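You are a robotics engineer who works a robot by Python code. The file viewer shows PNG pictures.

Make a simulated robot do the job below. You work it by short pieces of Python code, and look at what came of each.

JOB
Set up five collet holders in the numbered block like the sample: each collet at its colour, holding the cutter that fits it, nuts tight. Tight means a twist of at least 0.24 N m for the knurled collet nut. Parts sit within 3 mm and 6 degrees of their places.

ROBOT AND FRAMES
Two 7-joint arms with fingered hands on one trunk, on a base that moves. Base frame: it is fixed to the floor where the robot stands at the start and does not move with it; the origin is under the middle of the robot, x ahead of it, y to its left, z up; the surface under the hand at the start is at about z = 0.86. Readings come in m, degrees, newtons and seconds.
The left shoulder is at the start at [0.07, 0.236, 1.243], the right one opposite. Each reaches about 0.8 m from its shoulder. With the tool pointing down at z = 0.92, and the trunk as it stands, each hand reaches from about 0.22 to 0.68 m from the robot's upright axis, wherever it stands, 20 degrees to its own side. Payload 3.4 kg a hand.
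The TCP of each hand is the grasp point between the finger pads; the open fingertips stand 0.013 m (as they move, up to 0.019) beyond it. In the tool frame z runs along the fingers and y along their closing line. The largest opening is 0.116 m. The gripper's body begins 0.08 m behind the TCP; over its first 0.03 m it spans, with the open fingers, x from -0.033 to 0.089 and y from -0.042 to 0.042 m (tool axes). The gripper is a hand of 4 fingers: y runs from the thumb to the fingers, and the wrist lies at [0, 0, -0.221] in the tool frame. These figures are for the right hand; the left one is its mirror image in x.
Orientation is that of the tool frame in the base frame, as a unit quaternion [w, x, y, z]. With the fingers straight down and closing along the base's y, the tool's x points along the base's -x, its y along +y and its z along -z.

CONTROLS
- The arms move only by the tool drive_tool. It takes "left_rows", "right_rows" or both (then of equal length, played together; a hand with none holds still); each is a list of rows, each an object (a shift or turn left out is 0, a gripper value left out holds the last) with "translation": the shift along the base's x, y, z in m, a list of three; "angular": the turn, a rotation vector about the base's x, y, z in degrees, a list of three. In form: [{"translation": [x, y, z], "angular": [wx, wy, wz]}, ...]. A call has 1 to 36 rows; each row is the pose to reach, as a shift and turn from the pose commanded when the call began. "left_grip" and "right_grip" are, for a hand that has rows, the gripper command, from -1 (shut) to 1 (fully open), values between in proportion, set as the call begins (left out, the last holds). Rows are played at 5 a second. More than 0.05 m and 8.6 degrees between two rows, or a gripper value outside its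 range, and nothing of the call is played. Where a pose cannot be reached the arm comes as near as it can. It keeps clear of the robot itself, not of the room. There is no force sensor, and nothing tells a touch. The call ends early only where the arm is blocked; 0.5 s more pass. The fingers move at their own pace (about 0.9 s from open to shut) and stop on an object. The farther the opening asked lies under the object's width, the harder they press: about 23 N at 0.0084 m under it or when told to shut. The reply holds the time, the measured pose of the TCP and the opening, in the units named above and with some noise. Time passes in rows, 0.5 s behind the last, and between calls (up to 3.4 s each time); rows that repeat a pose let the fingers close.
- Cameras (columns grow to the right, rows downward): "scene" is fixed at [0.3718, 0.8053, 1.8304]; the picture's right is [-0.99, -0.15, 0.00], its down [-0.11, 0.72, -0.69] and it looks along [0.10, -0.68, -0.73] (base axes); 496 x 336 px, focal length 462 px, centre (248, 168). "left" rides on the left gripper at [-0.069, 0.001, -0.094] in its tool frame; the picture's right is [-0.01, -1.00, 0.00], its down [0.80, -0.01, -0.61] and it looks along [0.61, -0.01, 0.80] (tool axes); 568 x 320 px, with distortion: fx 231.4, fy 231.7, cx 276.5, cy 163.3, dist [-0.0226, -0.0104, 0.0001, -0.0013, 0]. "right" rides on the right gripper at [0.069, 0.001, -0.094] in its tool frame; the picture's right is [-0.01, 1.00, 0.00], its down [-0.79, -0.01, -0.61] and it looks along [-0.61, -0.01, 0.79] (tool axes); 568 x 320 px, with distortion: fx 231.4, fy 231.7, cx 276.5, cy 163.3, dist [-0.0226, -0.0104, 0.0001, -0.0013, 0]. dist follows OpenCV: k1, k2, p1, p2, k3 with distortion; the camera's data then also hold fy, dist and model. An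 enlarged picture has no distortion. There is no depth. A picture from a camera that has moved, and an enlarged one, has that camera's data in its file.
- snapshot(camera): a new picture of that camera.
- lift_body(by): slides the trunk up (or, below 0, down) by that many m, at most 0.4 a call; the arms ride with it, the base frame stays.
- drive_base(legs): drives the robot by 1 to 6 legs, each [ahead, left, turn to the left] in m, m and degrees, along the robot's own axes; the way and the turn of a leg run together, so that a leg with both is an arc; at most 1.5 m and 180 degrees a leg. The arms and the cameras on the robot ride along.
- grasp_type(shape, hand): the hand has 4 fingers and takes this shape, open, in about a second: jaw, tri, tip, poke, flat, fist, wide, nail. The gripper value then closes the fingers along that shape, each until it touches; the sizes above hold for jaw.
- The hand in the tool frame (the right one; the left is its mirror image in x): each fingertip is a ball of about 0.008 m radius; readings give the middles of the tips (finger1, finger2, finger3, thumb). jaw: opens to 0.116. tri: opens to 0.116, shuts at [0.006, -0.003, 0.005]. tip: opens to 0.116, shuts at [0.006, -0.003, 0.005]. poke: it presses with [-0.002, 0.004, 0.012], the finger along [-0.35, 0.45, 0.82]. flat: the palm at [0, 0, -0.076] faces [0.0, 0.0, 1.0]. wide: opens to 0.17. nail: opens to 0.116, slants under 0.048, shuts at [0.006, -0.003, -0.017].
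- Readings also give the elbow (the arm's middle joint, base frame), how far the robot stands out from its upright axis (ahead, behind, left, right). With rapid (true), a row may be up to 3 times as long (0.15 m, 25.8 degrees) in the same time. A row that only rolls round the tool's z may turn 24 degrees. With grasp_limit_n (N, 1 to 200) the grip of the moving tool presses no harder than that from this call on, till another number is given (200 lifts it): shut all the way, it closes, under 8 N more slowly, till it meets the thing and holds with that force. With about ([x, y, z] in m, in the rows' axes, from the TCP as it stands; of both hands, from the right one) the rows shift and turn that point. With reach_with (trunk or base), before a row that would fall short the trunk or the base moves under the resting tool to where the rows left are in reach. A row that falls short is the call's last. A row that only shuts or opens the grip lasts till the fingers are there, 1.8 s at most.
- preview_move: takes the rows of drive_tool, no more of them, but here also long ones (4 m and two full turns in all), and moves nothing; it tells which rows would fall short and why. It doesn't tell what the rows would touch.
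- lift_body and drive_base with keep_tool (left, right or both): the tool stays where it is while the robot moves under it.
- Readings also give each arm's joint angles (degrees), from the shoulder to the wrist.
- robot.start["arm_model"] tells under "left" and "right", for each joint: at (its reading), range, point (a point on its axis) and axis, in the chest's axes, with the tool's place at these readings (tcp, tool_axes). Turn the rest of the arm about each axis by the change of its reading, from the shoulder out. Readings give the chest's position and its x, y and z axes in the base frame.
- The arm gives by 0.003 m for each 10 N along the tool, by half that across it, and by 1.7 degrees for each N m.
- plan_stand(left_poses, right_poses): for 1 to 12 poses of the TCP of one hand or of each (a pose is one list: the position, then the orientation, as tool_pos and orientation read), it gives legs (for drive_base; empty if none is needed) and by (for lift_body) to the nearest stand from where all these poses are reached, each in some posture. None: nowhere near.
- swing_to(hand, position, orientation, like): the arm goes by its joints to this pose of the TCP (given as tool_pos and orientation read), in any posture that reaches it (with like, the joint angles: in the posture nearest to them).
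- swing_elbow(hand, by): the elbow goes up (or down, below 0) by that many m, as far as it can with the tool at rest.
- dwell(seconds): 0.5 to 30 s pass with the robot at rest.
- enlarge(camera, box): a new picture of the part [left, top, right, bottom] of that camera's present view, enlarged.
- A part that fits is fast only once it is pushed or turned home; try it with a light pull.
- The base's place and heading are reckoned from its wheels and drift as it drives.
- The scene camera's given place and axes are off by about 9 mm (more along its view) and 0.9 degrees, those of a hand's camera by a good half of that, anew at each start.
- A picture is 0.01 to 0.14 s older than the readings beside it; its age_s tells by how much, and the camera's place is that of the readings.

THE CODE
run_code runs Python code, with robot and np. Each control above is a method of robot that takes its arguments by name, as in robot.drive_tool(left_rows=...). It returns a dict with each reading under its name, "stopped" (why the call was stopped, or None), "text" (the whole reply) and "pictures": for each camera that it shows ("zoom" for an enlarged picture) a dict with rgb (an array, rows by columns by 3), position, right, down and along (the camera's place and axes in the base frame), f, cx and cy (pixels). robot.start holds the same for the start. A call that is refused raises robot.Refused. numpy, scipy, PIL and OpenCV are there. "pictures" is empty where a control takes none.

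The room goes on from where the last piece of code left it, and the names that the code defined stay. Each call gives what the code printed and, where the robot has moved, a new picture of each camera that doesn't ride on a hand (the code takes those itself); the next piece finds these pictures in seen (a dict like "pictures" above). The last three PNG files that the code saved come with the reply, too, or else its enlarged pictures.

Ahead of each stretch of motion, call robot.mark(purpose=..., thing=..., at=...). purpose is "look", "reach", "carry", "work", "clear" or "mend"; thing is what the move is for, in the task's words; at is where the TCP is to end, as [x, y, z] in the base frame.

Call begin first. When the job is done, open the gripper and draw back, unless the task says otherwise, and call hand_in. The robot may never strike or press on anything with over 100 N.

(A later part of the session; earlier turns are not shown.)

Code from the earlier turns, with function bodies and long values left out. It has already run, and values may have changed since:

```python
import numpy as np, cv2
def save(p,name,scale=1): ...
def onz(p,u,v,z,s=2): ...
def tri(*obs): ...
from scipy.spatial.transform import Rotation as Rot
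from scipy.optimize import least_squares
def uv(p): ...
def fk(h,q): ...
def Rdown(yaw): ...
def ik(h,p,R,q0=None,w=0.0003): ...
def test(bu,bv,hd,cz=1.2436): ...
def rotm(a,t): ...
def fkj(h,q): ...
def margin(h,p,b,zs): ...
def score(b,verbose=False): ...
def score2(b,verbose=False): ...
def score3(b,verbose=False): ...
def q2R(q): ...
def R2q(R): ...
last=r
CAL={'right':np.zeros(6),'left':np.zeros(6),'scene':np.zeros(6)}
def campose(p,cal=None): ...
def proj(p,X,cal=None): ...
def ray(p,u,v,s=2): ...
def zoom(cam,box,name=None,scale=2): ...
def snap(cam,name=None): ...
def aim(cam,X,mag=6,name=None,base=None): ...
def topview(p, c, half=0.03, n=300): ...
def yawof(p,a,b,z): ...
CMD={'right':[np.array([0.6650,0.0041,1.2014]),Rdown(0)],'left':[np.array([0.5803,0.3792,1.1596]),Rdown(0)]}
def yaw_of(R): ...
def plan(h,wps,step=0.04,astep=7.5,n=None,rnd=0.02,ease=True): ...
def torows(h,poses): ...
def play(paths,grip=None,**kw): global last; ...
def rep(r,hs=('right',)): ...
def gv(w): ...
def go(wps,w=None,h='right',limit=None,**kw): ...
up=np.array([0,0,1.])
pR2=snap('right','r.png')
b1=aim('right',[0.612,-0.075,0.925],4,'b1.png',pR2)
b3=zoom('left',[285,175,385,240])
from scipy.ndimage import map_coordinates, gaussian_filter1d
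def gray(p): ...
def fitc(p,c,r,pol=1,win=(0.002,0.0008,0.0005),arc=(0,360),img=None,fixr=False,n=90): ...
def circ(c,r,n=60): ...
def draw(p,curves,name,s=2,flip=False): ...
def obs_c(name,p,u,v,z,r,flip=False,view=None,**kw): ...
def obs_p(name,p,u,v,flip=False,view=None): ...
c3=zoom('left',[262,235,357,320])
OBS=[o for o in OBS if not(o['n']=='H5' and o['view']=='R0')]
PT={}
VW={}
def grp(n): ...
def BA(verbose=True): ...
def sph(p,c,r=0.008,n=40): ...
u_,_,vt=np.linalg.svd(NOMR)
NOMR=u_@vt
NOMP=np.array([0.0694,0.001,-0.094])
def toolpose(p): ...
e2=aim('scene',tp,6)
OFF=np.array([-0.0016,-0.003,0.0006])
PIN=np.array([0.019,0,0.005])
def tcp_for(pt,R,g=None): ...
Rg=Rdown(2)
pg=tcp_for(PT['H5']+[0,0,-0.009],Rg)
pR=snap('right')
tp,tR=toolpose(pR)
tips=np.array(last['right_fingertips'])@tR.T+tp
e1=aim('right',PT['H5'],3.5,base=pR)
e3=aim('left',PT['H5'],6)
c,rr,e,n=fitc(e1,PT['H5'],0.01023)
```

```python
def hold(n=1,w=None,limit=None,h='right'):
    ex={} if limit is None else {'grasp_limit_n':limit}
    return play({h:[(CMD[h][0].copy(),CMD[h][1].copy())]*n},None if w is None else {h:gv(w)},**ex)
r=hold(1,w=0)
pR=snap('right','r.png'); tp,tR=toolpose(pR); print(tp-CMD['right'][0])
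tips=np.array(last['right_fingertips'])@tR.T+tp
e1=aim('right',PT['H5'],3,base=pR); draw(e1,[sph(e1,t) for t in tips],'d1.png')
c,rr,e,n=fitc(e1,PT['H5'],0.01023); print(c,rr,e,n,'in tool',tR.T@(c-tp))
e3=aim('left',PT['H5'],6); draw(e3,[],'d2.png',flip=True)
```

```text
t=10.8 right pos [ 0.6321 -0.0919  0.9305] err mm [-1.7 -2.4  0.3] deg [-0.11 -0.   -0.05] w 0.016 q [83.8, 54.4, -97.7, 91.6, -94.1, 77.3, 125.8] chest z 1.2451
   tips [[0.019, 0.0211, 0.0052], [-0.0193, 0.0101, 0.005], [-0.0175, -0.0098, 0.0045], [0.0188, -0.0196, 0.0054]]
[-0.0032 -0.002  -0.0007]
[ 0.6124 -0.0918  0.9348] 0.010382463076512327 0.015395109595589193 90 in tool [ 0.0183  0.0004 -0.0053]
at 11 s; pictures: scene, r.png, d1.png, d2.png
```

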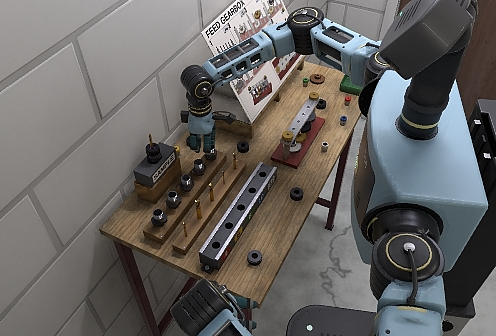

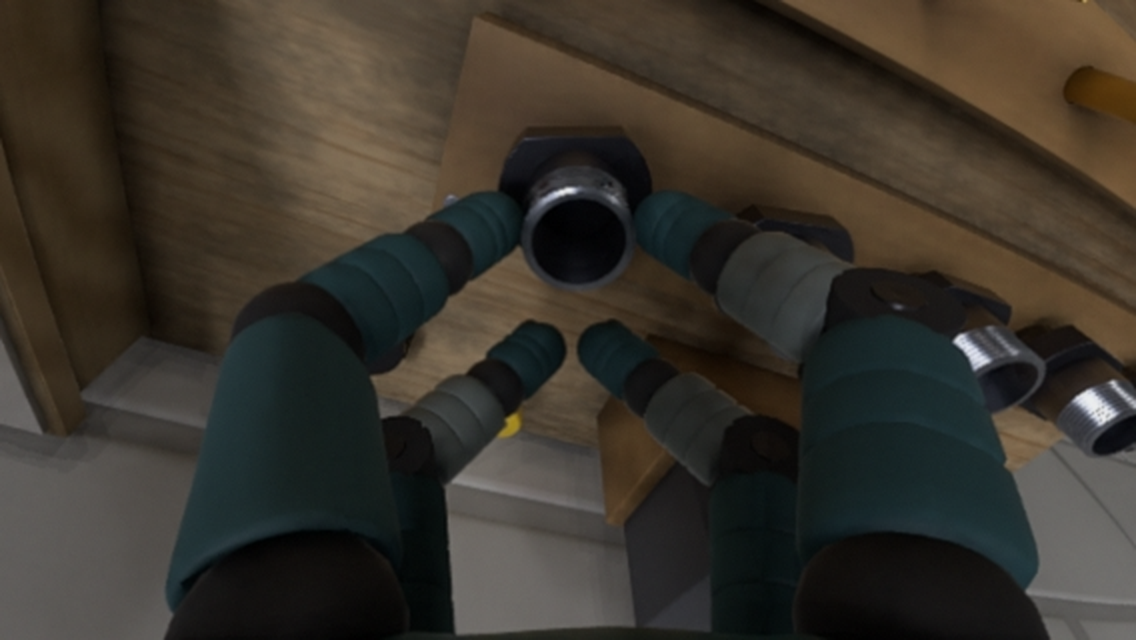

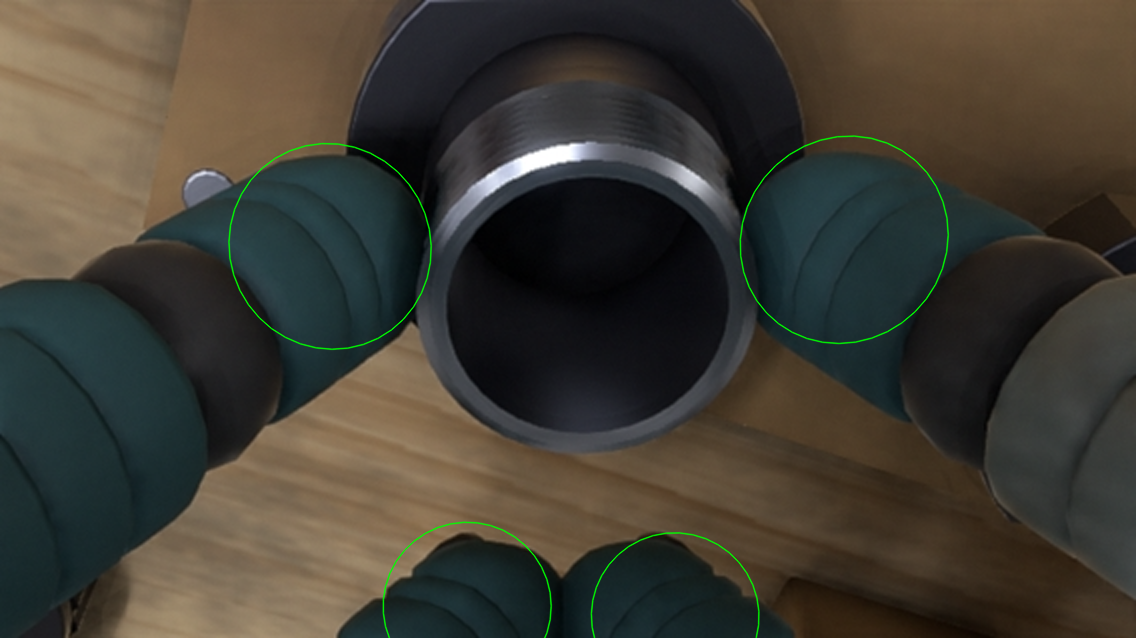

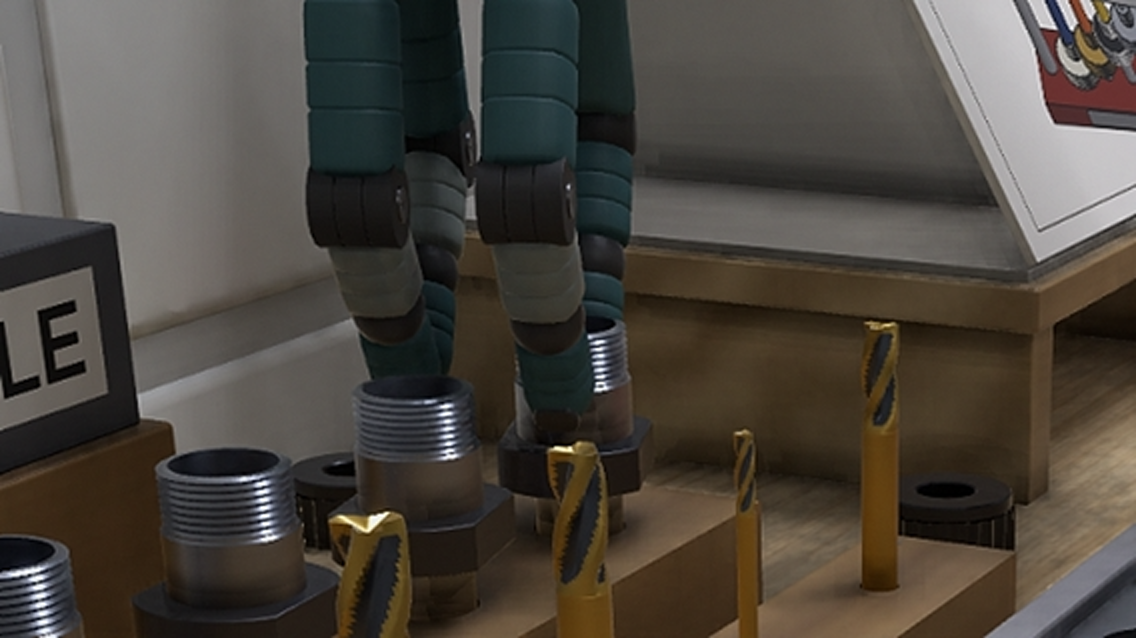

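```python
OFF=np.array([-0.002,-0.0024,0.0002])
BY=-18.69
Rp=Rdown(BY+0.1); p0=CMD['right'][0].copy()
ph=tcp_for([*PT['h5'][:2],0.977],Rp); print(ph)
robot.mark(purpose='carry',thing='collet holder',at=[ph[0],ph[1],0.932])
path=plan('right',[(p0+[0,0,0.03],None)],step=0.01,ease=False)
sv=[c.copy() for c in CMD['right']]; CMD['right']=list(path[-1])
path+=plan('right',[(p0+[0,0,0.105],None),([ph[0],ph[1],p0[2]+0.10],Rp),(ph,Rp)],step=0.03,rnd=0.025); CMD['right']=sv
r=play({'right':path})
pR=snap('right','r.png'); tp,tR=toolpose(pR); print(tp-CMD['right'][0])
e1=aim('right',PT['h5']+[0,0,0.025],3.5,'d1.png',base=pR)
e3=aim('left',PT['h5']+[0,0,0.035],6); draw(e3,[],'d2.png',flip=True)
```

```text
[ 0.4796 -0.0447  0.9818]
t=14.8 right pos [ 0.4795 -0.045   0.9849] err mm [-0.1 -0.3  3.1] deg [ 0.02  0.11 -0.17] w 0.0131 q [88.6, 72.6, -96.4, 133.5, -95.7, 84.7, 169.9] chest z 1.2432
   tips [[0.0202, 0.018, 0.0044], [-0.0198, 0.0051, 0.0034], [-0.0193, -0.005, 0.0032], [0.0194, -0.0148, 0.0043]]
[-0.0005 -0.0014  0.0022]
at 15 s; pictures: scene, r.png, d1.png, d2.png
```

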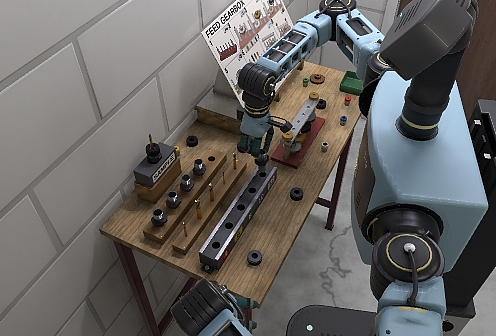

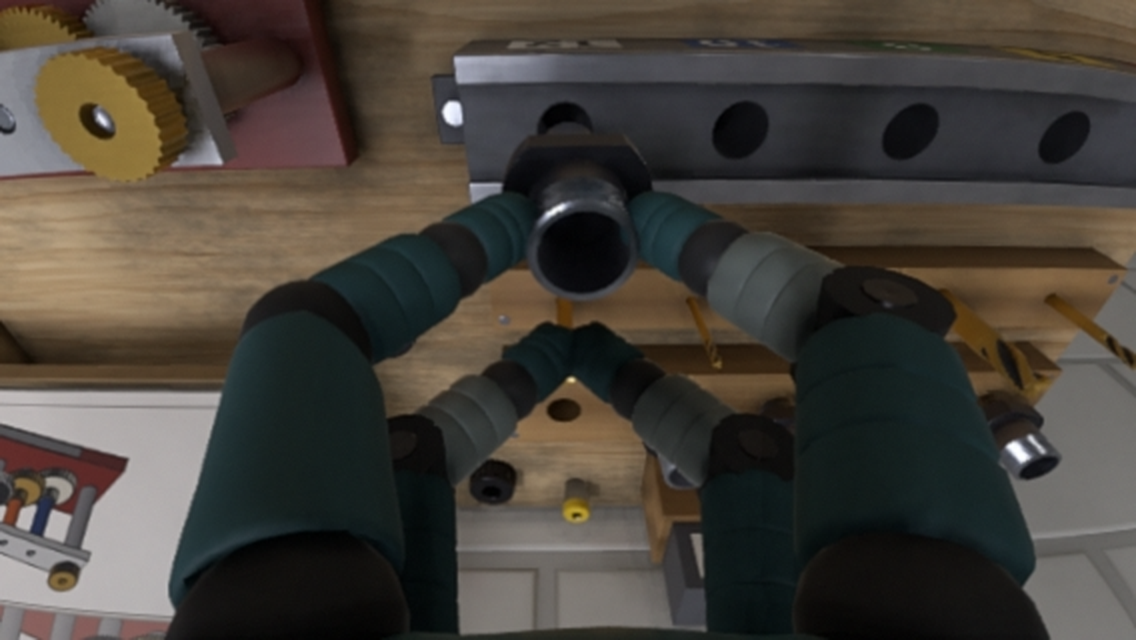

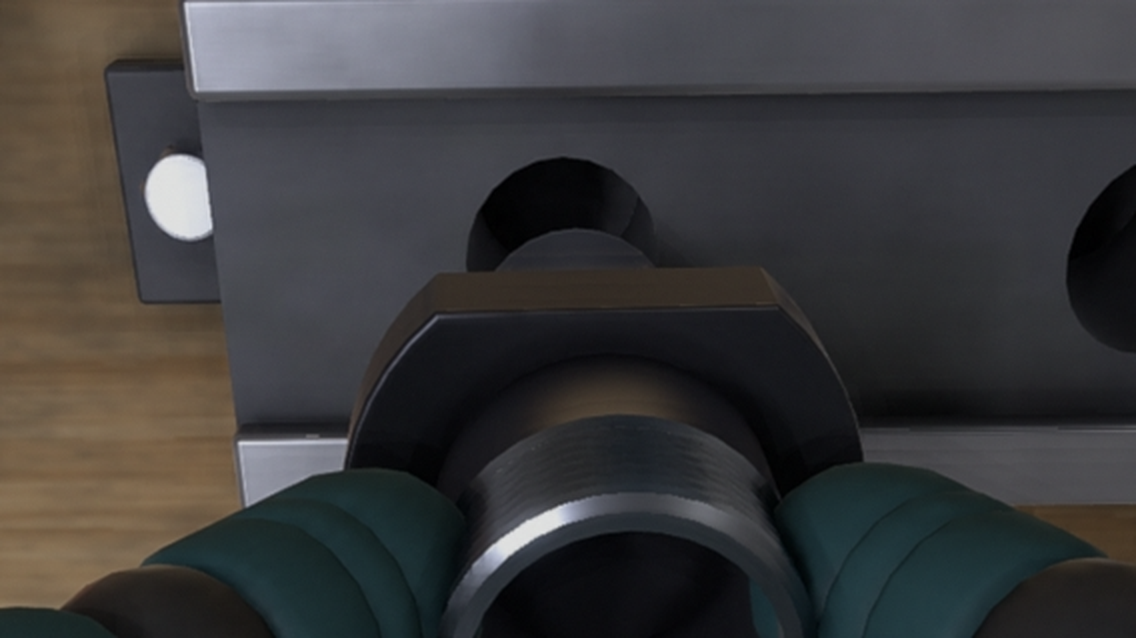

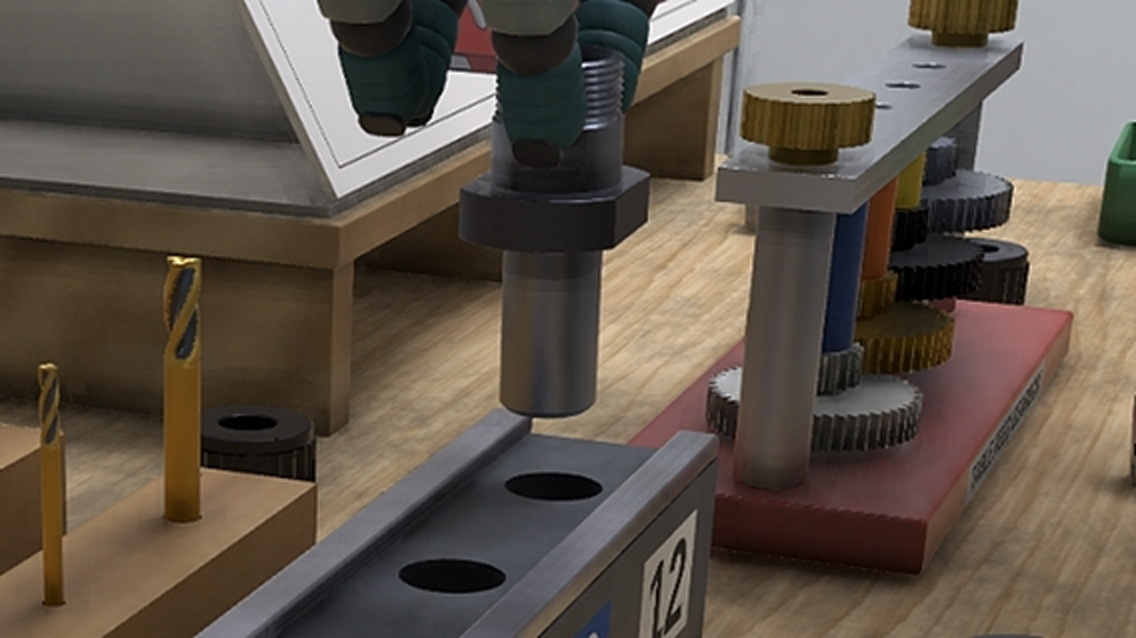

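```python
RAD={'h':0.01026,'H':0.01023,'n':0.00803}
def localize(pics,feats,sp=0.0012,sr=0.1,quiet=False):
    """feats: (pic, centre known, radius, fit kw). moves all pics by one small rigid correction"""
    ob=[]
    for p,X,r,kw in feats:
        c,rr,e,n=fitc(p,X,r,**kw); ob.append((p,np.array(X),proj(p,c),rr/(campose(p)[0][2]-c[2]),r,kw.get('fixr',False)))
    o0,R0=campose(pics[0],np.zeros(6))
    def setp(x):
        for p in pics: p['fix']=(o0+x[3:],Rot.from_rotvec(x[:3]).as_matrix()@R0)
    def f(x):
        setp(x); res=[x[:3]/np.radians(sr),x[3:]/sp]
        for p,X,m,k,r,fx in ob:
            o,R=campose(p); d=(X-o)@R[:,2]; res.append((proj(p,X)-m)/p['f']*d/0.0001)
            if not fx and p['cam']=='right': res.append([(k*(o[2]-X[2])-r)/0.00004])
        return np.concatenate(res)
    s=least_squares(f,np.zeros(6),x_scale=1e-3,loss='soft_l1',f_scale=2); setp(s.x)
    if not quiet: print('loc',pics[0]['cam'],np.degrees(s.x[:3]).round(2),(s.x[3:]*1000).round(2),'res',s.fun[6:].round(1))
def edges(p,X,Nw,w,pol=0,img=None):
    """strongest edge along image normal. X: points, Nw: 3D outward dirs, w in m. returns pixel points, ok"""
    g=gray(p) if img is None else img; H,W=g.shape
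    s=np.linspace(-w,w,41); m=proj(p,X[:,None]+Nw[:,None]*s[None,:,None])
    ok=(m[...,0].min(1)>1)&(m[...,0].max(1)<W-2)&(m[...,1].min(1)>1)&(m[...,1].max(1)<H-2)
    if g.ndim==2: d=gaussian_filter1d(map_coordinates(g,[m[...,1],m[...,0]],order=3,mode='nearest'),1.5,axis=1,order=1,mode='nearest')
    d=d*pol if pol else abs(d); k=d[:,1:-1].argmax(1)+1; i=np.arange(len(X)); y0,y1,y2=d[i,k-1],d[i,k],d[i,k+1]
    off=np.clip(0.5*(y0-y2)/np.minimum(y0-2*y1+y2,-1e-9),-1,1); ok&=(k>1)&(k<39)
    return s[k]+off*(s[1]-s[0]),ok,y1
def cedges(p,X,Nw,w):
    """colour edge strength version"""
    H,W=p['rgb'].shape[:2]; s=np.linspace(-w,w,41); m=proj(p,X[:,None]+Nw[:,None]*s[None,:,None])
    ok=(m[...,0].min(1)>1)&(m[...,0].max(1)<W-2)&(m[...,1].min(1)>1)&(m[...,1].max(1)<H-2)
    d=np.sqrt(sum(gaussian_filter1d(map_coordinates(p['rgb'][...,c].astype(np.float32),[m[...,1],m[...,0]],order=1,mode='nearest'),2,axis=1,order=1,mode='nearest')**2 for c in range(3)))
    k=d[:,1:-1].argmax(1)+1; i=np.arange(len(X)); y0,y1,y2=d[i,k-1],d[i,k],d[i,k+1]
    off=np.clip(0.5*(y0-y2)/np.minimum(y0-2*y1+y2,-1e-9),-1,1); ok&=(k>1)&(k<39)
    return s[k]+off*(s[1]-s[0]),ok,y1
def axframe(x):
    a=np.array([x[3],x[4],1.]); return np.array(x[:3]),a/np.linalg.norm(a)
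def prim(p,x,pr_):
    """('arc',depth below top,r,a0,a1) angles from the side facing the camera; ('sil',d0,d1,r0,r1,side)"""
    c,a=axframe(x); o,_=campose(p); e1=(o-c)-a*((o-c)@a); D=np.linalg.norm(e1); e1/=D; e2=np.cross(a,e1)
    if pr_[0]=='arc':
        t=np.radians(np.linspace(pr_[3],pr_[4],max(8,int(abs(pr_[4]-pr_[3])/5)))); N=np.cos(t)[:,None]*e1+np.sin(t)[:,None]*e2
        return c-a*pr_[1]+pr_[2]*N,N
    d=np.linspace(pr_[1],pr_[2],20); r=np.linspace(pr_[3],pr_[4],20); hh=(o-c)@a+d; sl=(pr_[4]-pr_[3])/(pr_[2]-pr_[1])
    ct=np.clip((r-sl*hh)/D,-1,1); N=ct[:,None]*e1+pr_[5]*np.sqrt(1-ct**2)[:,None]*e2
    return c-a*d[:,None]+r[:,None]*N,N
def fitbody(x,prims,wins=(0.002,0.001,0.0006),prior=(0.003,0.003,0.003,0.05,0.05),quiet=False):
    x=np.array(x,float); xp=x.copy()
    for w in wins:
        T=[]
        for p,pr_ in prims:
            X,N=prim(p,x,pr_); s,ok,y=cedges(p,X,N,w); ok&=y>0.3*np.median(y)
            m=proj(p,X+N*s[:,None]); m0=proj(p,X); tg=np.gradient(m0,axis=0); nn=np.stack([tg[:,1],-tg[:,0]],1); nn/=np.linalg.norm(nn,axis=1)[:,None]
            nn*=np.sign(((proj(p,X+N*1e-4)-m0)*nn).sum(1))[:,None]
            o,R=campose(p); T.append((p,pr_,m,nn,ok,((X[0]-o)@R[:,2])/p['f']))
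        def f(x,det=False):
            rs=[((m-proj(p,prim(p,x,pr_)[0]))*nn).sum(1)[ok]*sc for p,pr_,m,nn,ok,sc in T]
            if det: return rs
            return np.r_[np.concatenate(rs)/0.0003,(x-xp)/prior]
        x=least_squares(f,x,x_scale=[1e-3]*3+[1e-2]*2,loss='cauchy',f_scale=w/0.0003/4).x
    if not quiet: print('top',x[:3],'tilt deg',np.degrees(x[3:]).round(2),'res mm',[(round(float(np.median(r))*1000,2),len(r)) if len(r) else None for r in f(x,True)])
    return x
def showfit(x,prims,p,name,extra=()):
    draw(p,[prim(q,x,pr_)[0] for q,pr_ in prims if q is p]+list(extra),name,flip=p['cam']=='left')
g1=aim('right',PT['h4'],4,base=pR); g2=aim('right',PT['h3'],4,base=pR); g3=aim('right',PT['h5']+[0,0,0.07],4,base=pR)
g4=aim('left',PT['h2'],5)
localize([pR,e1,g1,g2,g3],[(g1,PT['h4'],RAD['h'],{}),(g2,PT['h3'],RAD['h'],{}),(e1,PT['h5'],RAD['h'],dict(arc=(90,230),fixr=True))])
localize([e3,g4],[(e3,PT['h5'],RAD['h'],dict(fixr=True)),(e3,PT['h4'],RAD['h'],dict(fixr=True)),(g4,PT['h2'],RAD['h'],dict(fixr=True)),(g4,PT['h1'],RAD['h'],dict(fixr=True))])
tp,tR=toolpose(pR); print('seen-cmd',tp-CMD['right'][0])
c,rr,e,n=fitc(g3,tp+tR@[0.018,0.001,-0.006],RAD['H']); o=campose(g3)[0]; c=o+(c-o)*RAD['H']/rr; print(c,e,n,tR.T@(c-tp))
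x=np.r_[c,0,0]
prims=[(g3,('arc',0,RAD['H'],0,355)),(e3,('sil',0.041,0.066,0.01,0.01,1)),(e3,('sil',0.041,0.066,0.01,0.01,-1))]
x=fitbody(x,prims,prior=(.003,.003,.0003,.05,.03))
showfit(x,prims,e3,'d2.png',[prim(e3,x,('arc',d,r,-90,90))[0] for d,r in ((0.025,0.02),(0.035,0.02),(0.07,0.01))])
showfit(x,prims,e1,'d1.png',[prim(e1,x,('arc',d,r,-90,90))[0] for d,r in ((0.025,0.02),(0.07,0.01))]+[circ(PT['h5'],RAD['h'])])
```

```text
loc right [ 0.01 -0.    0.04] [-0.37  0.17 -1.46] res [-0.  -0.5  0.7  0.1  0.2  0.5 -0.1  0.4]
loc left [ 0.03 -0.02 -0.02] [ 0.05 -0.34  0.5 ] res [ 0.  -0.3 -0.2  0.   0.2  0.6 -0.1 -0.2]
seen-cmd [-0.0008 -0.0012  0.0007]
[ 0.461  -0.0389  0.9927] 0.08908424894943541 53 [ 0.019   0.001  -0.0102]
top [ 0.4616 -0.0388  0.9918] tilt deg [-0.65  3.72] res mm [(0.05, 49), (-0.09, 20), (0.06, 18)]
at 15 s; pictures: d2.png, d1.png
```

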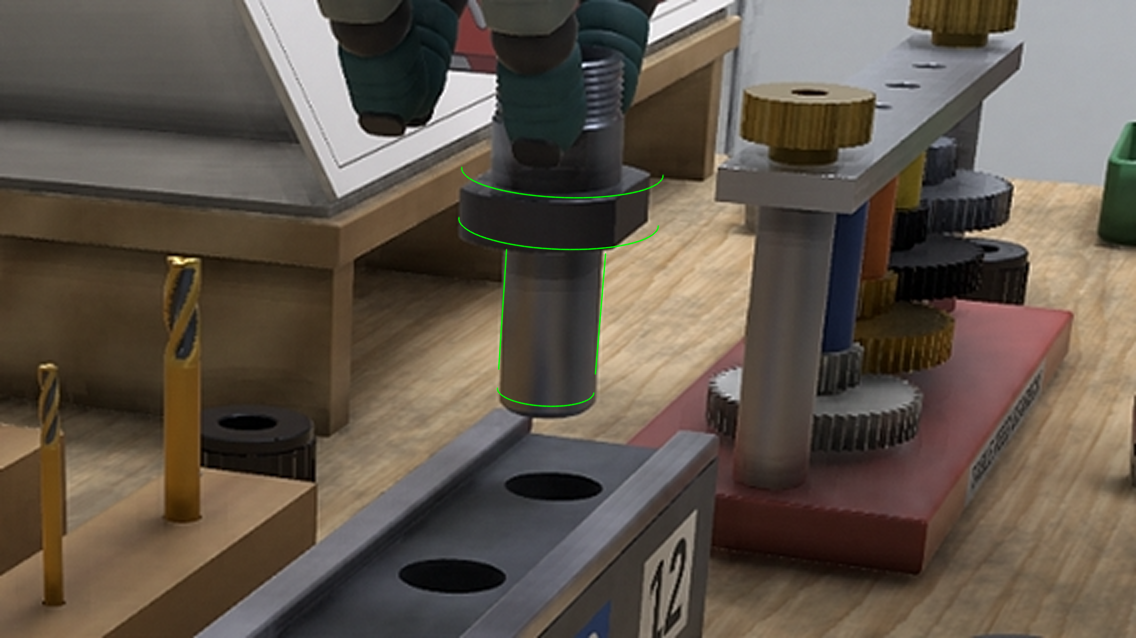

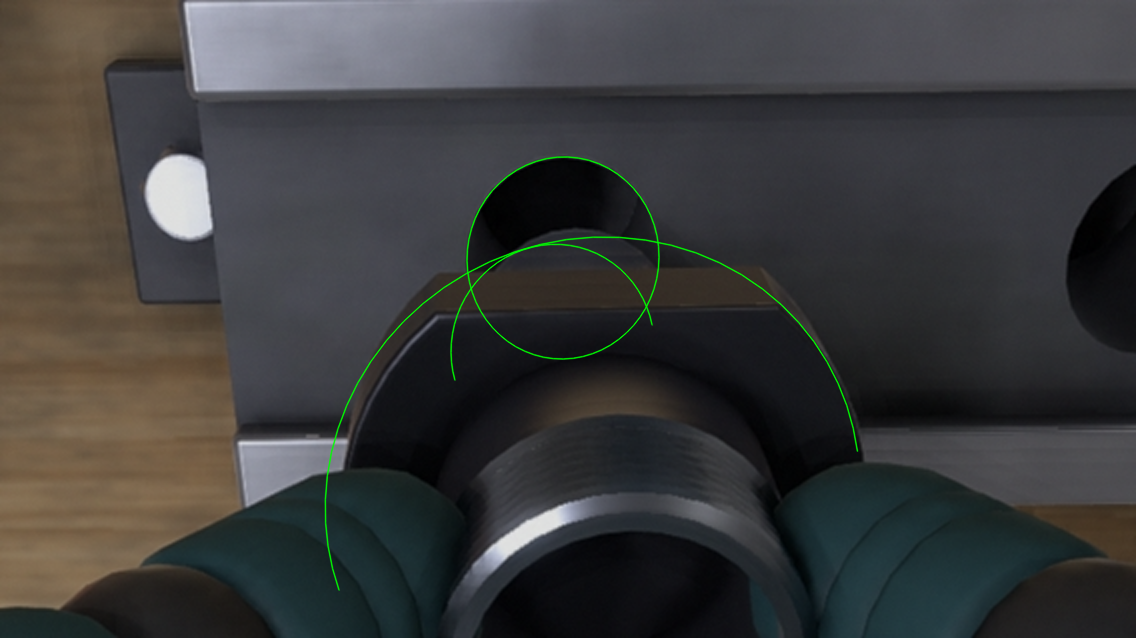

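```python
def probe(p,x,pr_,w=0.0015):
    X,N=prim(p,x,pr_); s,ok,y=cedges(p,X,N,w); return np.round(np.percentile(s[ok]*1000,[20,50,80]),2)
def probez(p,x,pr_,w=0.002):
    X,N=prim(p,x,pr_); s,ok,y=cedges(p,X,np.tile([0,0,-1.],(len(X),1)),w); return np.round(np.percentile(s[ok]*1000,[20,50,80]),2)
x2=np.r_[PT['H2'],0,0]
print('neck',probe(b3,x2,('sil',.014,.022,.0125,.0125,1)),probe(b3,x2,('sil',.014,.022,.0125,.0125,-1)))
print('shank',probe(b3,x2,('sil',.039,.044,.01,.01,1)),probe(b3,x2,('sil',.039,.044,.01,.01,-1)))
print('flange bottom',probez(b3,x2,('arc',.035,.02,-25,20)),'top',probez(b3,x2,('arc',.025,.02,-25,20)))
x5=np.r_[PT['H5'],0,0]
print('flange r',probe(b1,x5,('arc',.025,.02,60,110)),probe(b1,x5,('arc',.025,.02,-110,-60)))
draw(b3,[prim(b3,x2,('arc',d,r,-90,90))[0] for d,r in ((0.025,0.02),(0.035,0.02))],'d3.png',flip=True)
showfit(x,prims,g3,'d1.png')
```

```text
neck [0.61 0.72 0.81] [0.39 0.42 0.51]
shank [-0.47 -0.37 -0.3 ] [-0.58 -0.45  1.09]
flange bottom [-0.84 -0.66  0.64] top [-1.31 -0.37 -0.22]
flange r [0.6  0.64 0.66] [-0.34 -0.3  -0.25]
at 15 s; pictures: d3.png, d1.png
```

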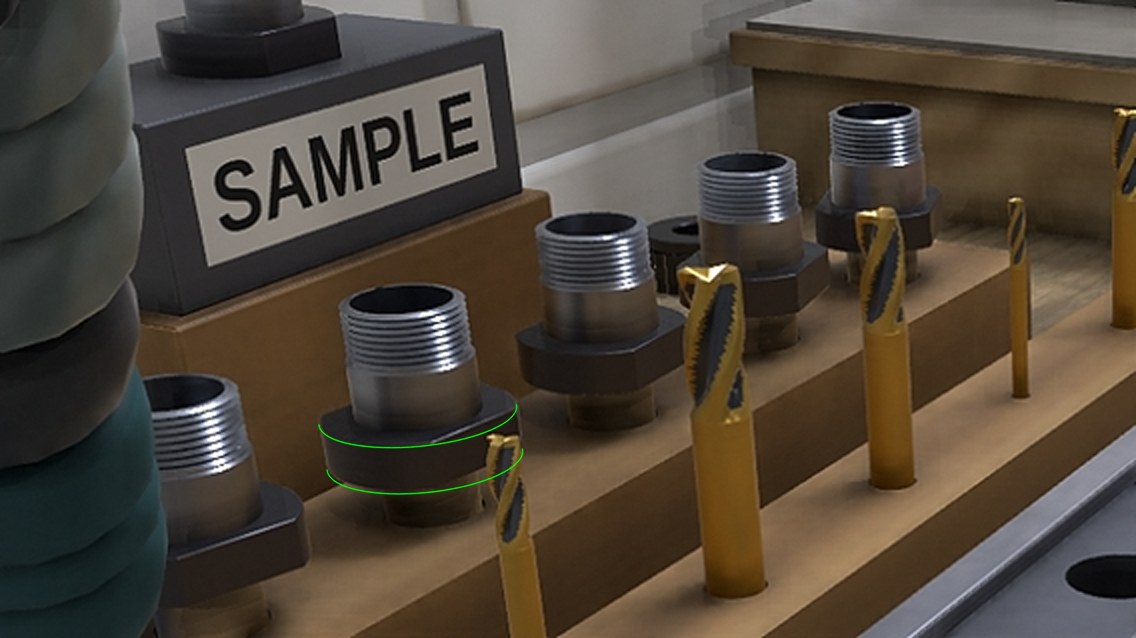

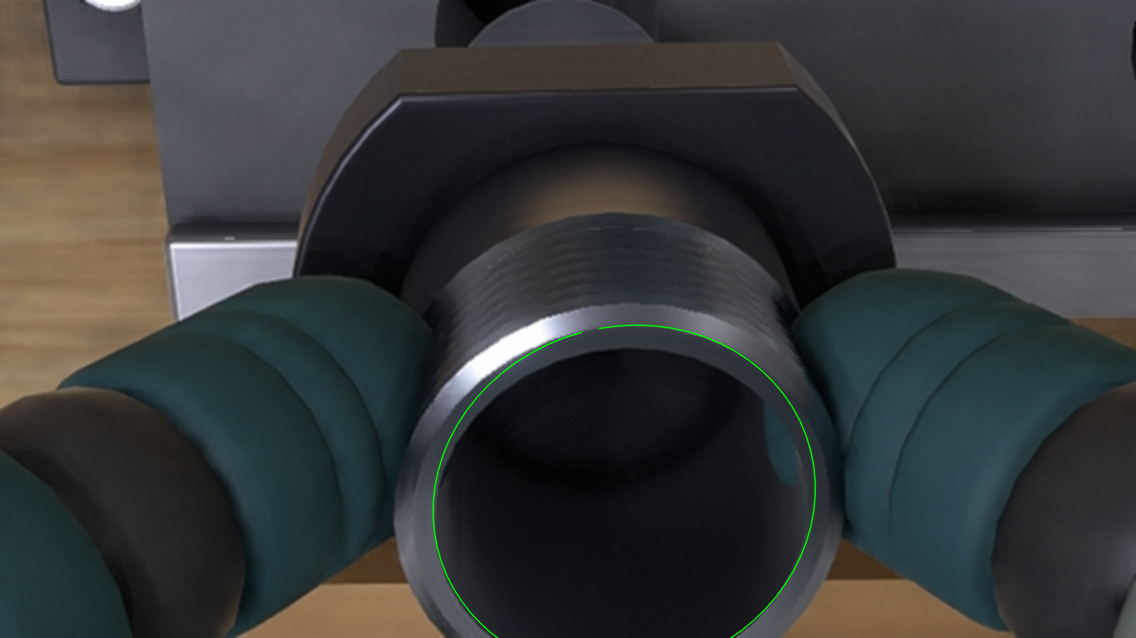

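```python
def share(src,*ps):
    for p in ps: p['fix']=src['fix']
g3=aim('right',x[:3]-[0,0,0.012],3.2,base=pR); share(pR,g3)
def holder_prims(gR,gR2,gL):
    return [(gR,('arc',0,RAD['H'],0,355)),(gR,('arc',.0245,.02,42,70)),(gR,('arc',.0245,.02,-62,-36)),(gR2,('arc',0.0705,0.0097,-35,35)),
      (gL,('sil',0.041,0.066,0.0097,0.0097,1)),(gL,('sil',0.041,0.066,0.0097,0.0097,-1)),(gL,('arc',.0345,.02,-60,20))]
prims=holder_prims(g3,e1,e3)
x=fitbody([0.4618,-0.0392,0.990,0,0],prims,wins=(0.001,0.0007,0.0005))
showfit(x,prims,g3,'d1.png'); showfit(x,prims,e1,'d3.png'); showfit(x,prims,e3,'d2.png',[prim(e3,x,('arc',.0705,.0097,-90,90))[0]])
c,a=axframe(x); print('bottom',c-a*0.0715,'hole',PT['h5'],'top in tool',tR.T@(c-tp))
```

```text
top [ 0.4623 -0.0388  0.9901] tilt deg [0.19 1.63] res mm [(0.12, 49), (-0.24, 8), (-0.11, 8), (0.07, 14), (0.01, 20), (0.43, 14), (-0.01, 15)]
bottom [ 0.462  -0.0408  0.9187] hole [ 0.4596 -0.041   0.9022] top in tool [ 0.0179  0.0015 -0.0077]
at 15 s; pictures: d1.png, d3.png, d2.png
```

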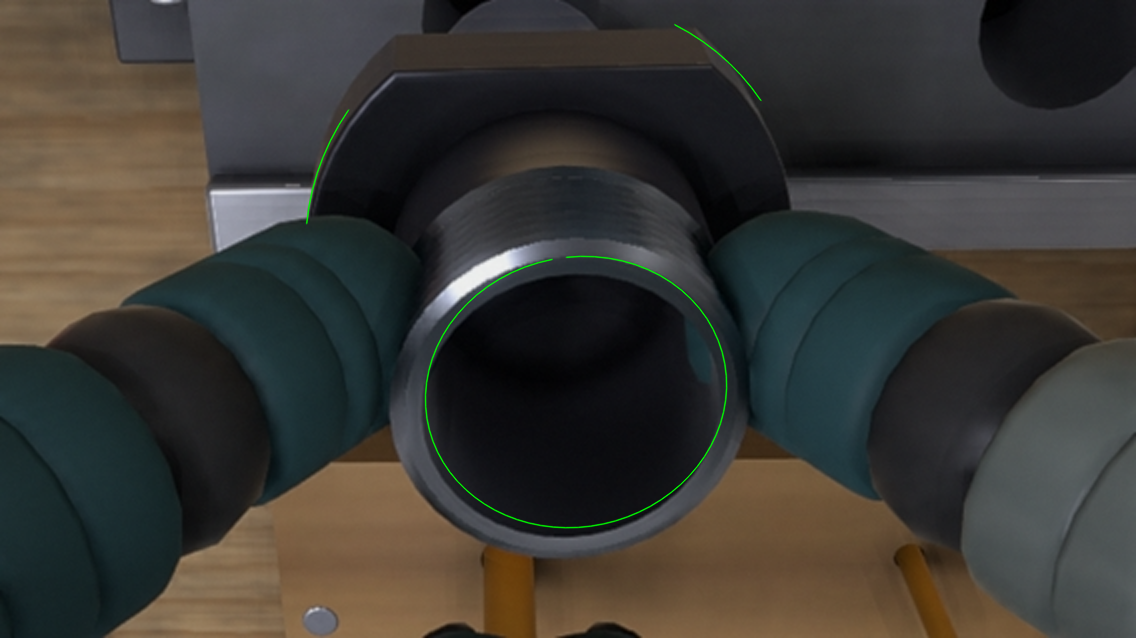

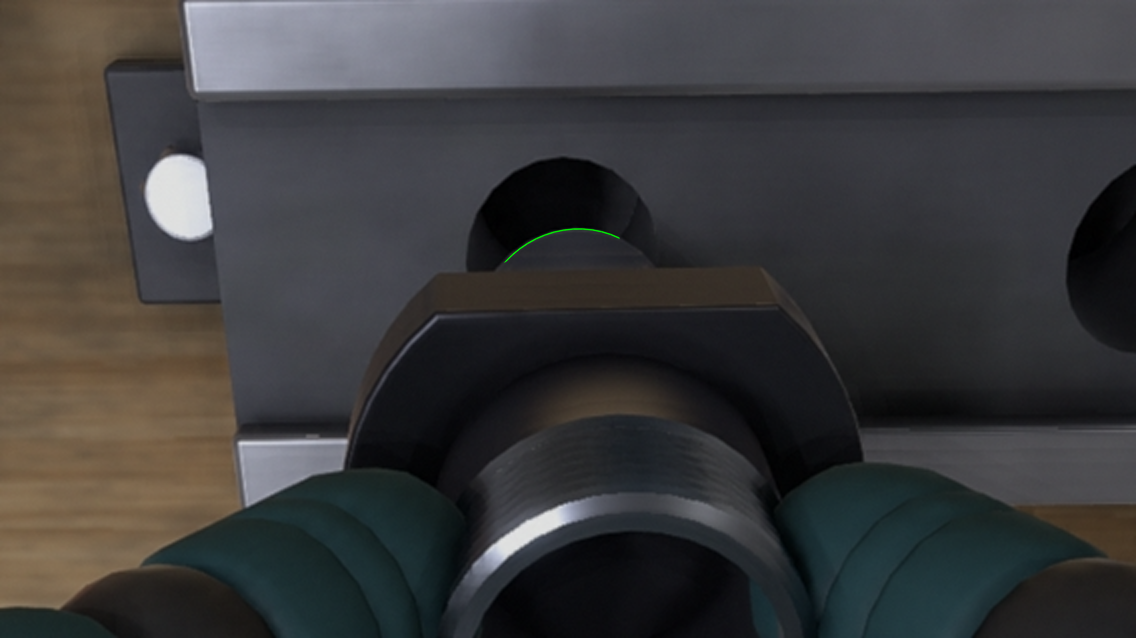

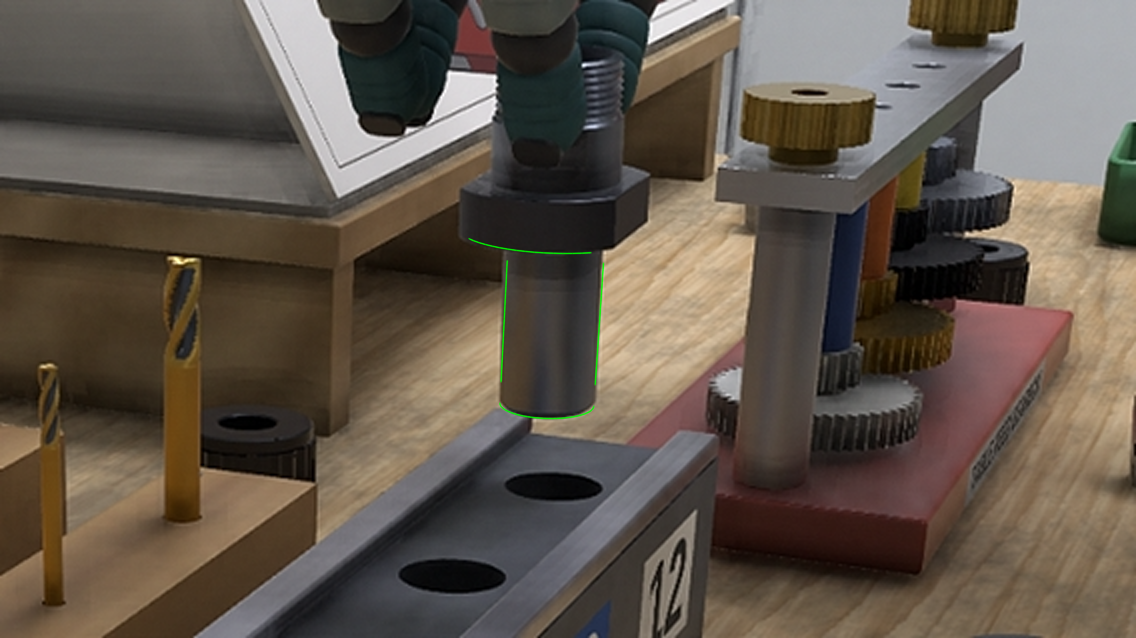

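```python
c5,r5,_,_=fitc(b1,PT['H5'],RAD['H']); x5=np.r_[c5,0,0]
print('chamfer inner',probe(b1,x5,('arc',0,.0117,-50,50),0.0007),'outer far',probe(b1,x5,('arc',0.001,.0125,130,230),0.001))
def holder_prims(gR,gR2,gL):
    return [(gR,('arc',0,.0115,-60,60)),(gR,('arc',0.001,.0125,125,235)),(gR2,('arc',0.0695,0.01,-35,35)),
      (gL,('sil',0.041,0.066,0.01,0.01,1)),(gL,('sil',0.041,0.066,0.01,0.01,-1)),(gL,('arc',.0345,.02,-60,20))]
prims=holder_prims(g3,e1,e3)
x=fitbody([0.463,-0.039,0.990,0.02,0.02],prims,wins=(0.001,0.0007,0.0005))
showfit(x,prims,g3,'d1.png',[prim(g3,x,('arc',0,RAD['H'],0,360))[0]]); showfit(x,prims,e3,'d2.png',[prim(e3,x,('arc',.0695,.01,-90,90))[0]])
c,a=axframe(x); print('bottom',c-a*0.0705,'hole',PT['h5'],'top in tool',tR.T@(c-tp))
fl=lambda p,a,b,z: yawof(p,a,b,z)
print('flat yaw',fl(e1,(437,316),(778,306),c[2]-0.0245),'rail',fl(e1,(200,92),(1130,83),0.906))
```

```text
chamfer inner [-0.18 -0.17 -0.13] outer far [-0.52  0.22  0.27]
top [ 0.4634 -0.0394  0.99  ] tilt deg [1.12 1.21] res mm [(0.02, 21), (0.01, 22), (0.0, 14), (-0.05, 20), (-0.02, 18), (-0.0, 15)]
bottom [ 0.462  -0.0409  0.9195] hole [ 0.4596 -0.041   0.9022] top in tool [ 0.0166  0.0012 -0.0075]
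flat yaw (np.float64(-17.67877816109892), np.float64(0.023827938277567025)) rail (np.float64(-18.84813437645488), np.float64(0.09138604304799712))
at 15 s; pictures: d1.png, d2.png
```

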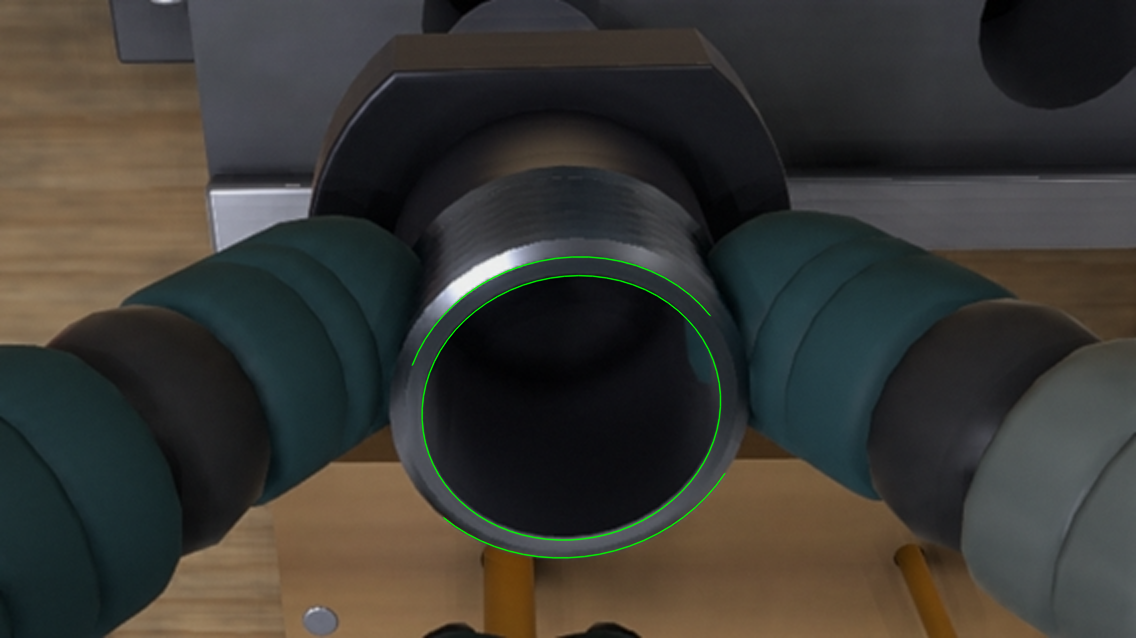

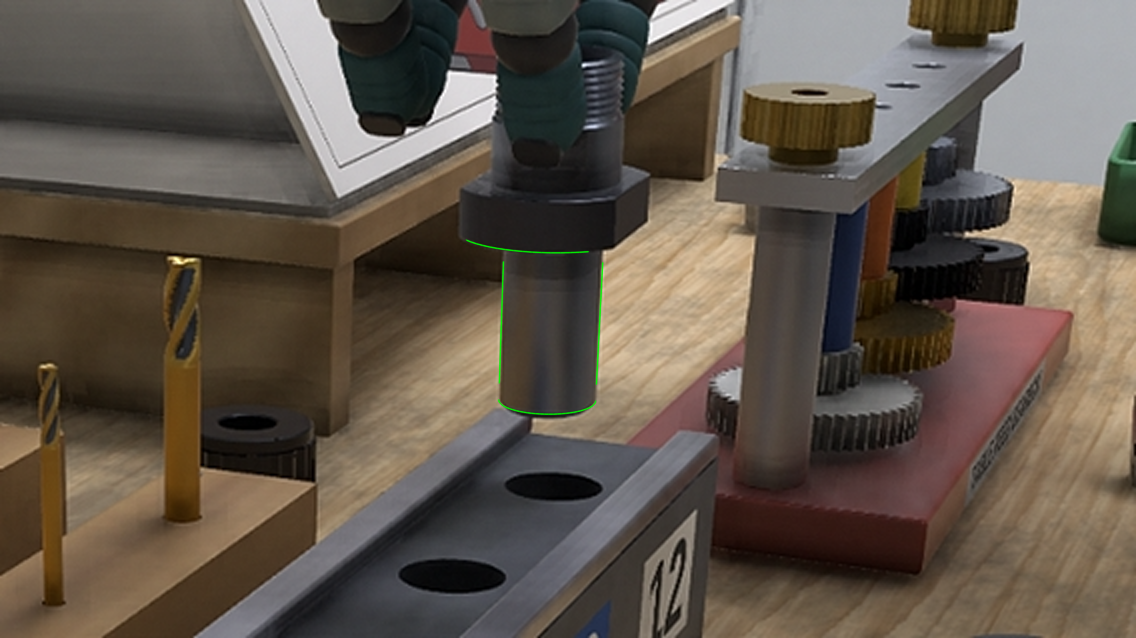

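```python
def align(pt,a,target,dyaw=0):
    """commanded pose that brings seen point pt (axis a) to target with the axis upright"""
    ax=np.cross(a,up); Rc=Rot.from_euler('z',dyaw,degrees=True).as_matrix()@Rot.from_rotvec(ax).as_matrix()
    p0,R0=CMD['right']; return np.array(target)+Rc@(p0-pt),Rc@R0
pn,Rn=align(c-a*0.0705,a,PT['h5']+[0,0,0.003],-0.5)
r=go([(pn+[0,0,0.004],Rn),(pn,Rn)],step=0.008,rnd=0.002)
def look_block(i,pt_top,magR=3.2,dz=0.012):
    """pictures near station i, both cameras localized on free holes"""
    global pR,tp,tR
    pR=snap('right'); pL=snap('left'); X=PT['h%d'%i]
    gA=aim('right',np.array(pt_top)-[0,0,dz],magR,base=pR); gB=aim('right',X+[0,0,0.02],3.5,base=pR); gL=aim('left',(X+pt_top)/2,6 if i>2 else 4.5,base=pL)
    return pR,pL,gA,gB,gL
top=np.r_[PT['h5'][:2],0.9757]
pR,pL,gA,gB,gL=look_block(5,top)
g1=aim('right',PT['h4'],4,base=pR); g2=aim('right',PT['h3'],4,base=pR); g4=aim('left',PT['h2'],5)
localize([pR,gA,gB,g1,g2],[(g1,PT['h4'],RAD['h'],{}),(g2,PT['h3'],RAD['h'],{})])
localize([gL,g4],[(gL,PT['h4'],RAD['h'],dict(fixr=True)),(g4,PT['h2'],RAD['h'],dict(fixr=True)),(g4,PT['h1'],RAD['h'],dict(fixr=True))])
prims=holder_prims(gA,gB,gL); x=fitbody(np.r_[top,0,0],prims,wins=(0.001,0.0007,0.0005)); c,a=axframe(x)
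print('bottom-hole mm',((c-a*0.0705-PT['h5'])*1000).round(2)); tp,tR=toolpose(pR); print('seen-cmd',tp-CMD['right'][0])
showfit(x,prims,gB,'d1.png',[circ(PT['h5'],RAD['h'])]); showfit(x,prims,gL,'d2.png')
```

```text
t=16.0 right pos [ 0.4744 -0.0467  0.9684] err mm [-1.4 -0.5  0.7] deg [-0.13 -0.1  -0.14] w 0.0131 q [86.4, 74.6, -97.6, 134.9, -99.1, 81.4, 170.2] chest z 1.2432
   tips [[0.0202, 0.018, 0.0044], [-0.0198, 0.0051, 0.0034], [-0.0193, -0.005, 0.0032], [0.0194, -0.0148, 0.0043]]
loc right [ 0.03 -0.02 -0.04] [ 0.13 -0.17 -1.18] res [-0.2 -0.3  0.6  0.2  0.4  0.3]
loc left [ 0.01 -0.01 -0.02] [ 0.04 -0.2   0.34] res [-0.1 -0.2  0.1  0.3 -0.  -0.1]
top [ 0.4596 -0.0411  0.9751] tilt deg [0.07 0.04] res mm [(-0.03, 21), (-0.06, 22), (0.06, 14), (-0.18, 18), (-0.02, 16), (-0.05, 9)]
bottom-hole mm [-0.04 -0.14  2.45]
seen-cmd [-0.0007 -0.0013 -0.0002]
at 16 s; pictures: scene, d1.png, d2.png
```

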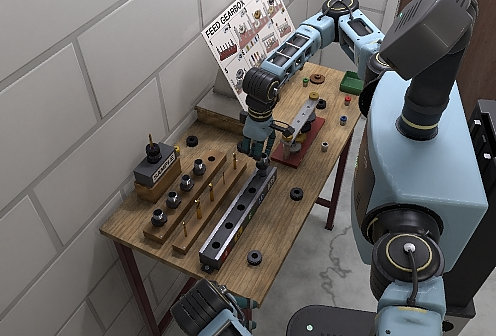

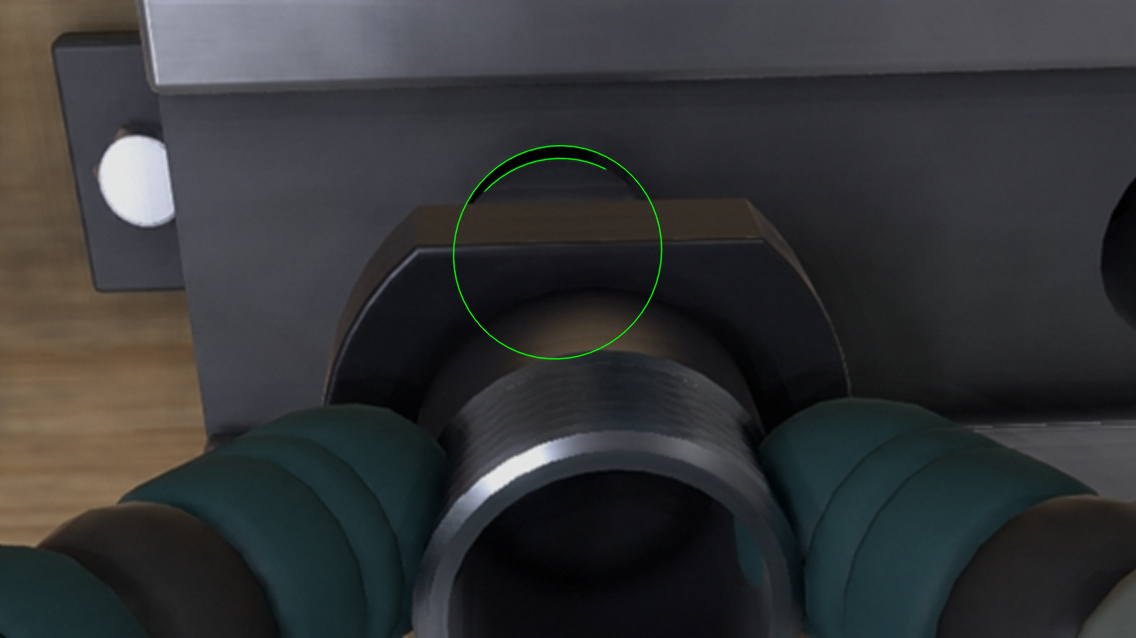

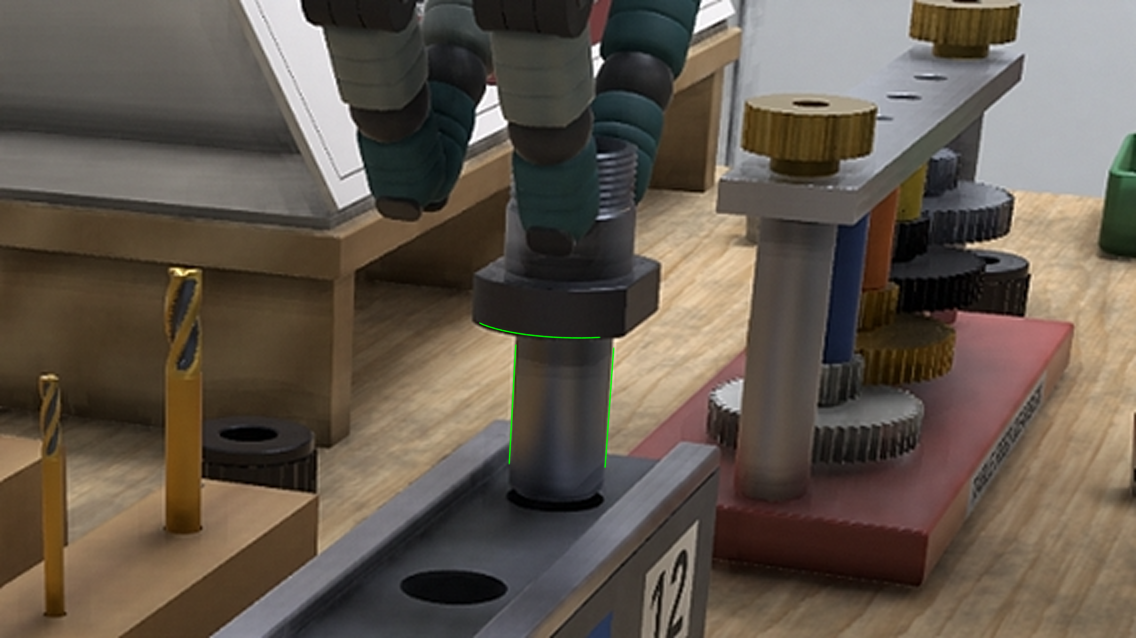

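```python
def vert(dzs,dxy=(0,0),**kw):
    p0,R0=CMD['right']; return play({'right':[(p0+[dxy[0],dxy[1],d],R0) for d in dzs]},**kw)
r=vert(-np.array([2.5,5,9,15,22,29,34,37,39])/1000,(0.00004,0.00014))
top=np.r_[PT['h5'][:2],0.9367]
pR,pL,gA,gB,gL=look_block(5,top)
g1=aim('right',PT['h4'],3,base=pR); g2=aim('right',PT['h3'],4,base=pR); g4=aim('left',PT['h2'],5)
localize([pR,gA,gB,g1,g2],[(g1,PT['h4'],RAD['h'],{})])
localize([gL,g4],[(gL,PT['h4'],RAD['h'],dict(fixr=True)),(g4,PT['h2'],RAD['h'],dict(fixr=True)),(g4,PT['h1'],RAD['h'],dict(fixr=True))])
prims=[holder_prims(gA,gB,gL)[i] for i in (0,1,5)]; x=fitbody(np.r_[top,0,0],prims,wins=(0.001,0.0007,0.0005),prior=(.003,.003,.003,.005,.005))
showfit(x,prims,gA,'d1.png'); showfit(x,prims,gL,'d2.png')
```

```text
t=18.1 right pos [ 0.4755 -0.0461  0.9318] err mm [-0.4 -0.   3.1] deg [-0.13 -0.1  -0.14] w 0.0136 q [85.3, 73.1, -104.1, 132.9, -104.5, 75.8, 170.9] chest z 1.2426
   tips [[0.0202, 0.018, 0.0044], [-0.0198, 0.0051, 0.0034], [-0.0193, -0.005, 0.0032], [0.0186, -0.0154, 0.0029]]
loc right [-0.01 -0.01 -0.01] [ 0.49 -0.63 -1.49] res [-0.   0.   0.4]
loc left [ 0.08 -0.04 -0.03] [ 0.91  0.01 -0.05] res [-0.3 -0.4  0.4  0.5 -0.  -0.1]
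top [ 0.4596 -0.0414  0.9369] tilt deg [-0.05  0.03] res mm [(0.01, 22), (0.04, 22), (0.01, 15)]
at 18 s; pictures: scene, d1.png, d2.png
```

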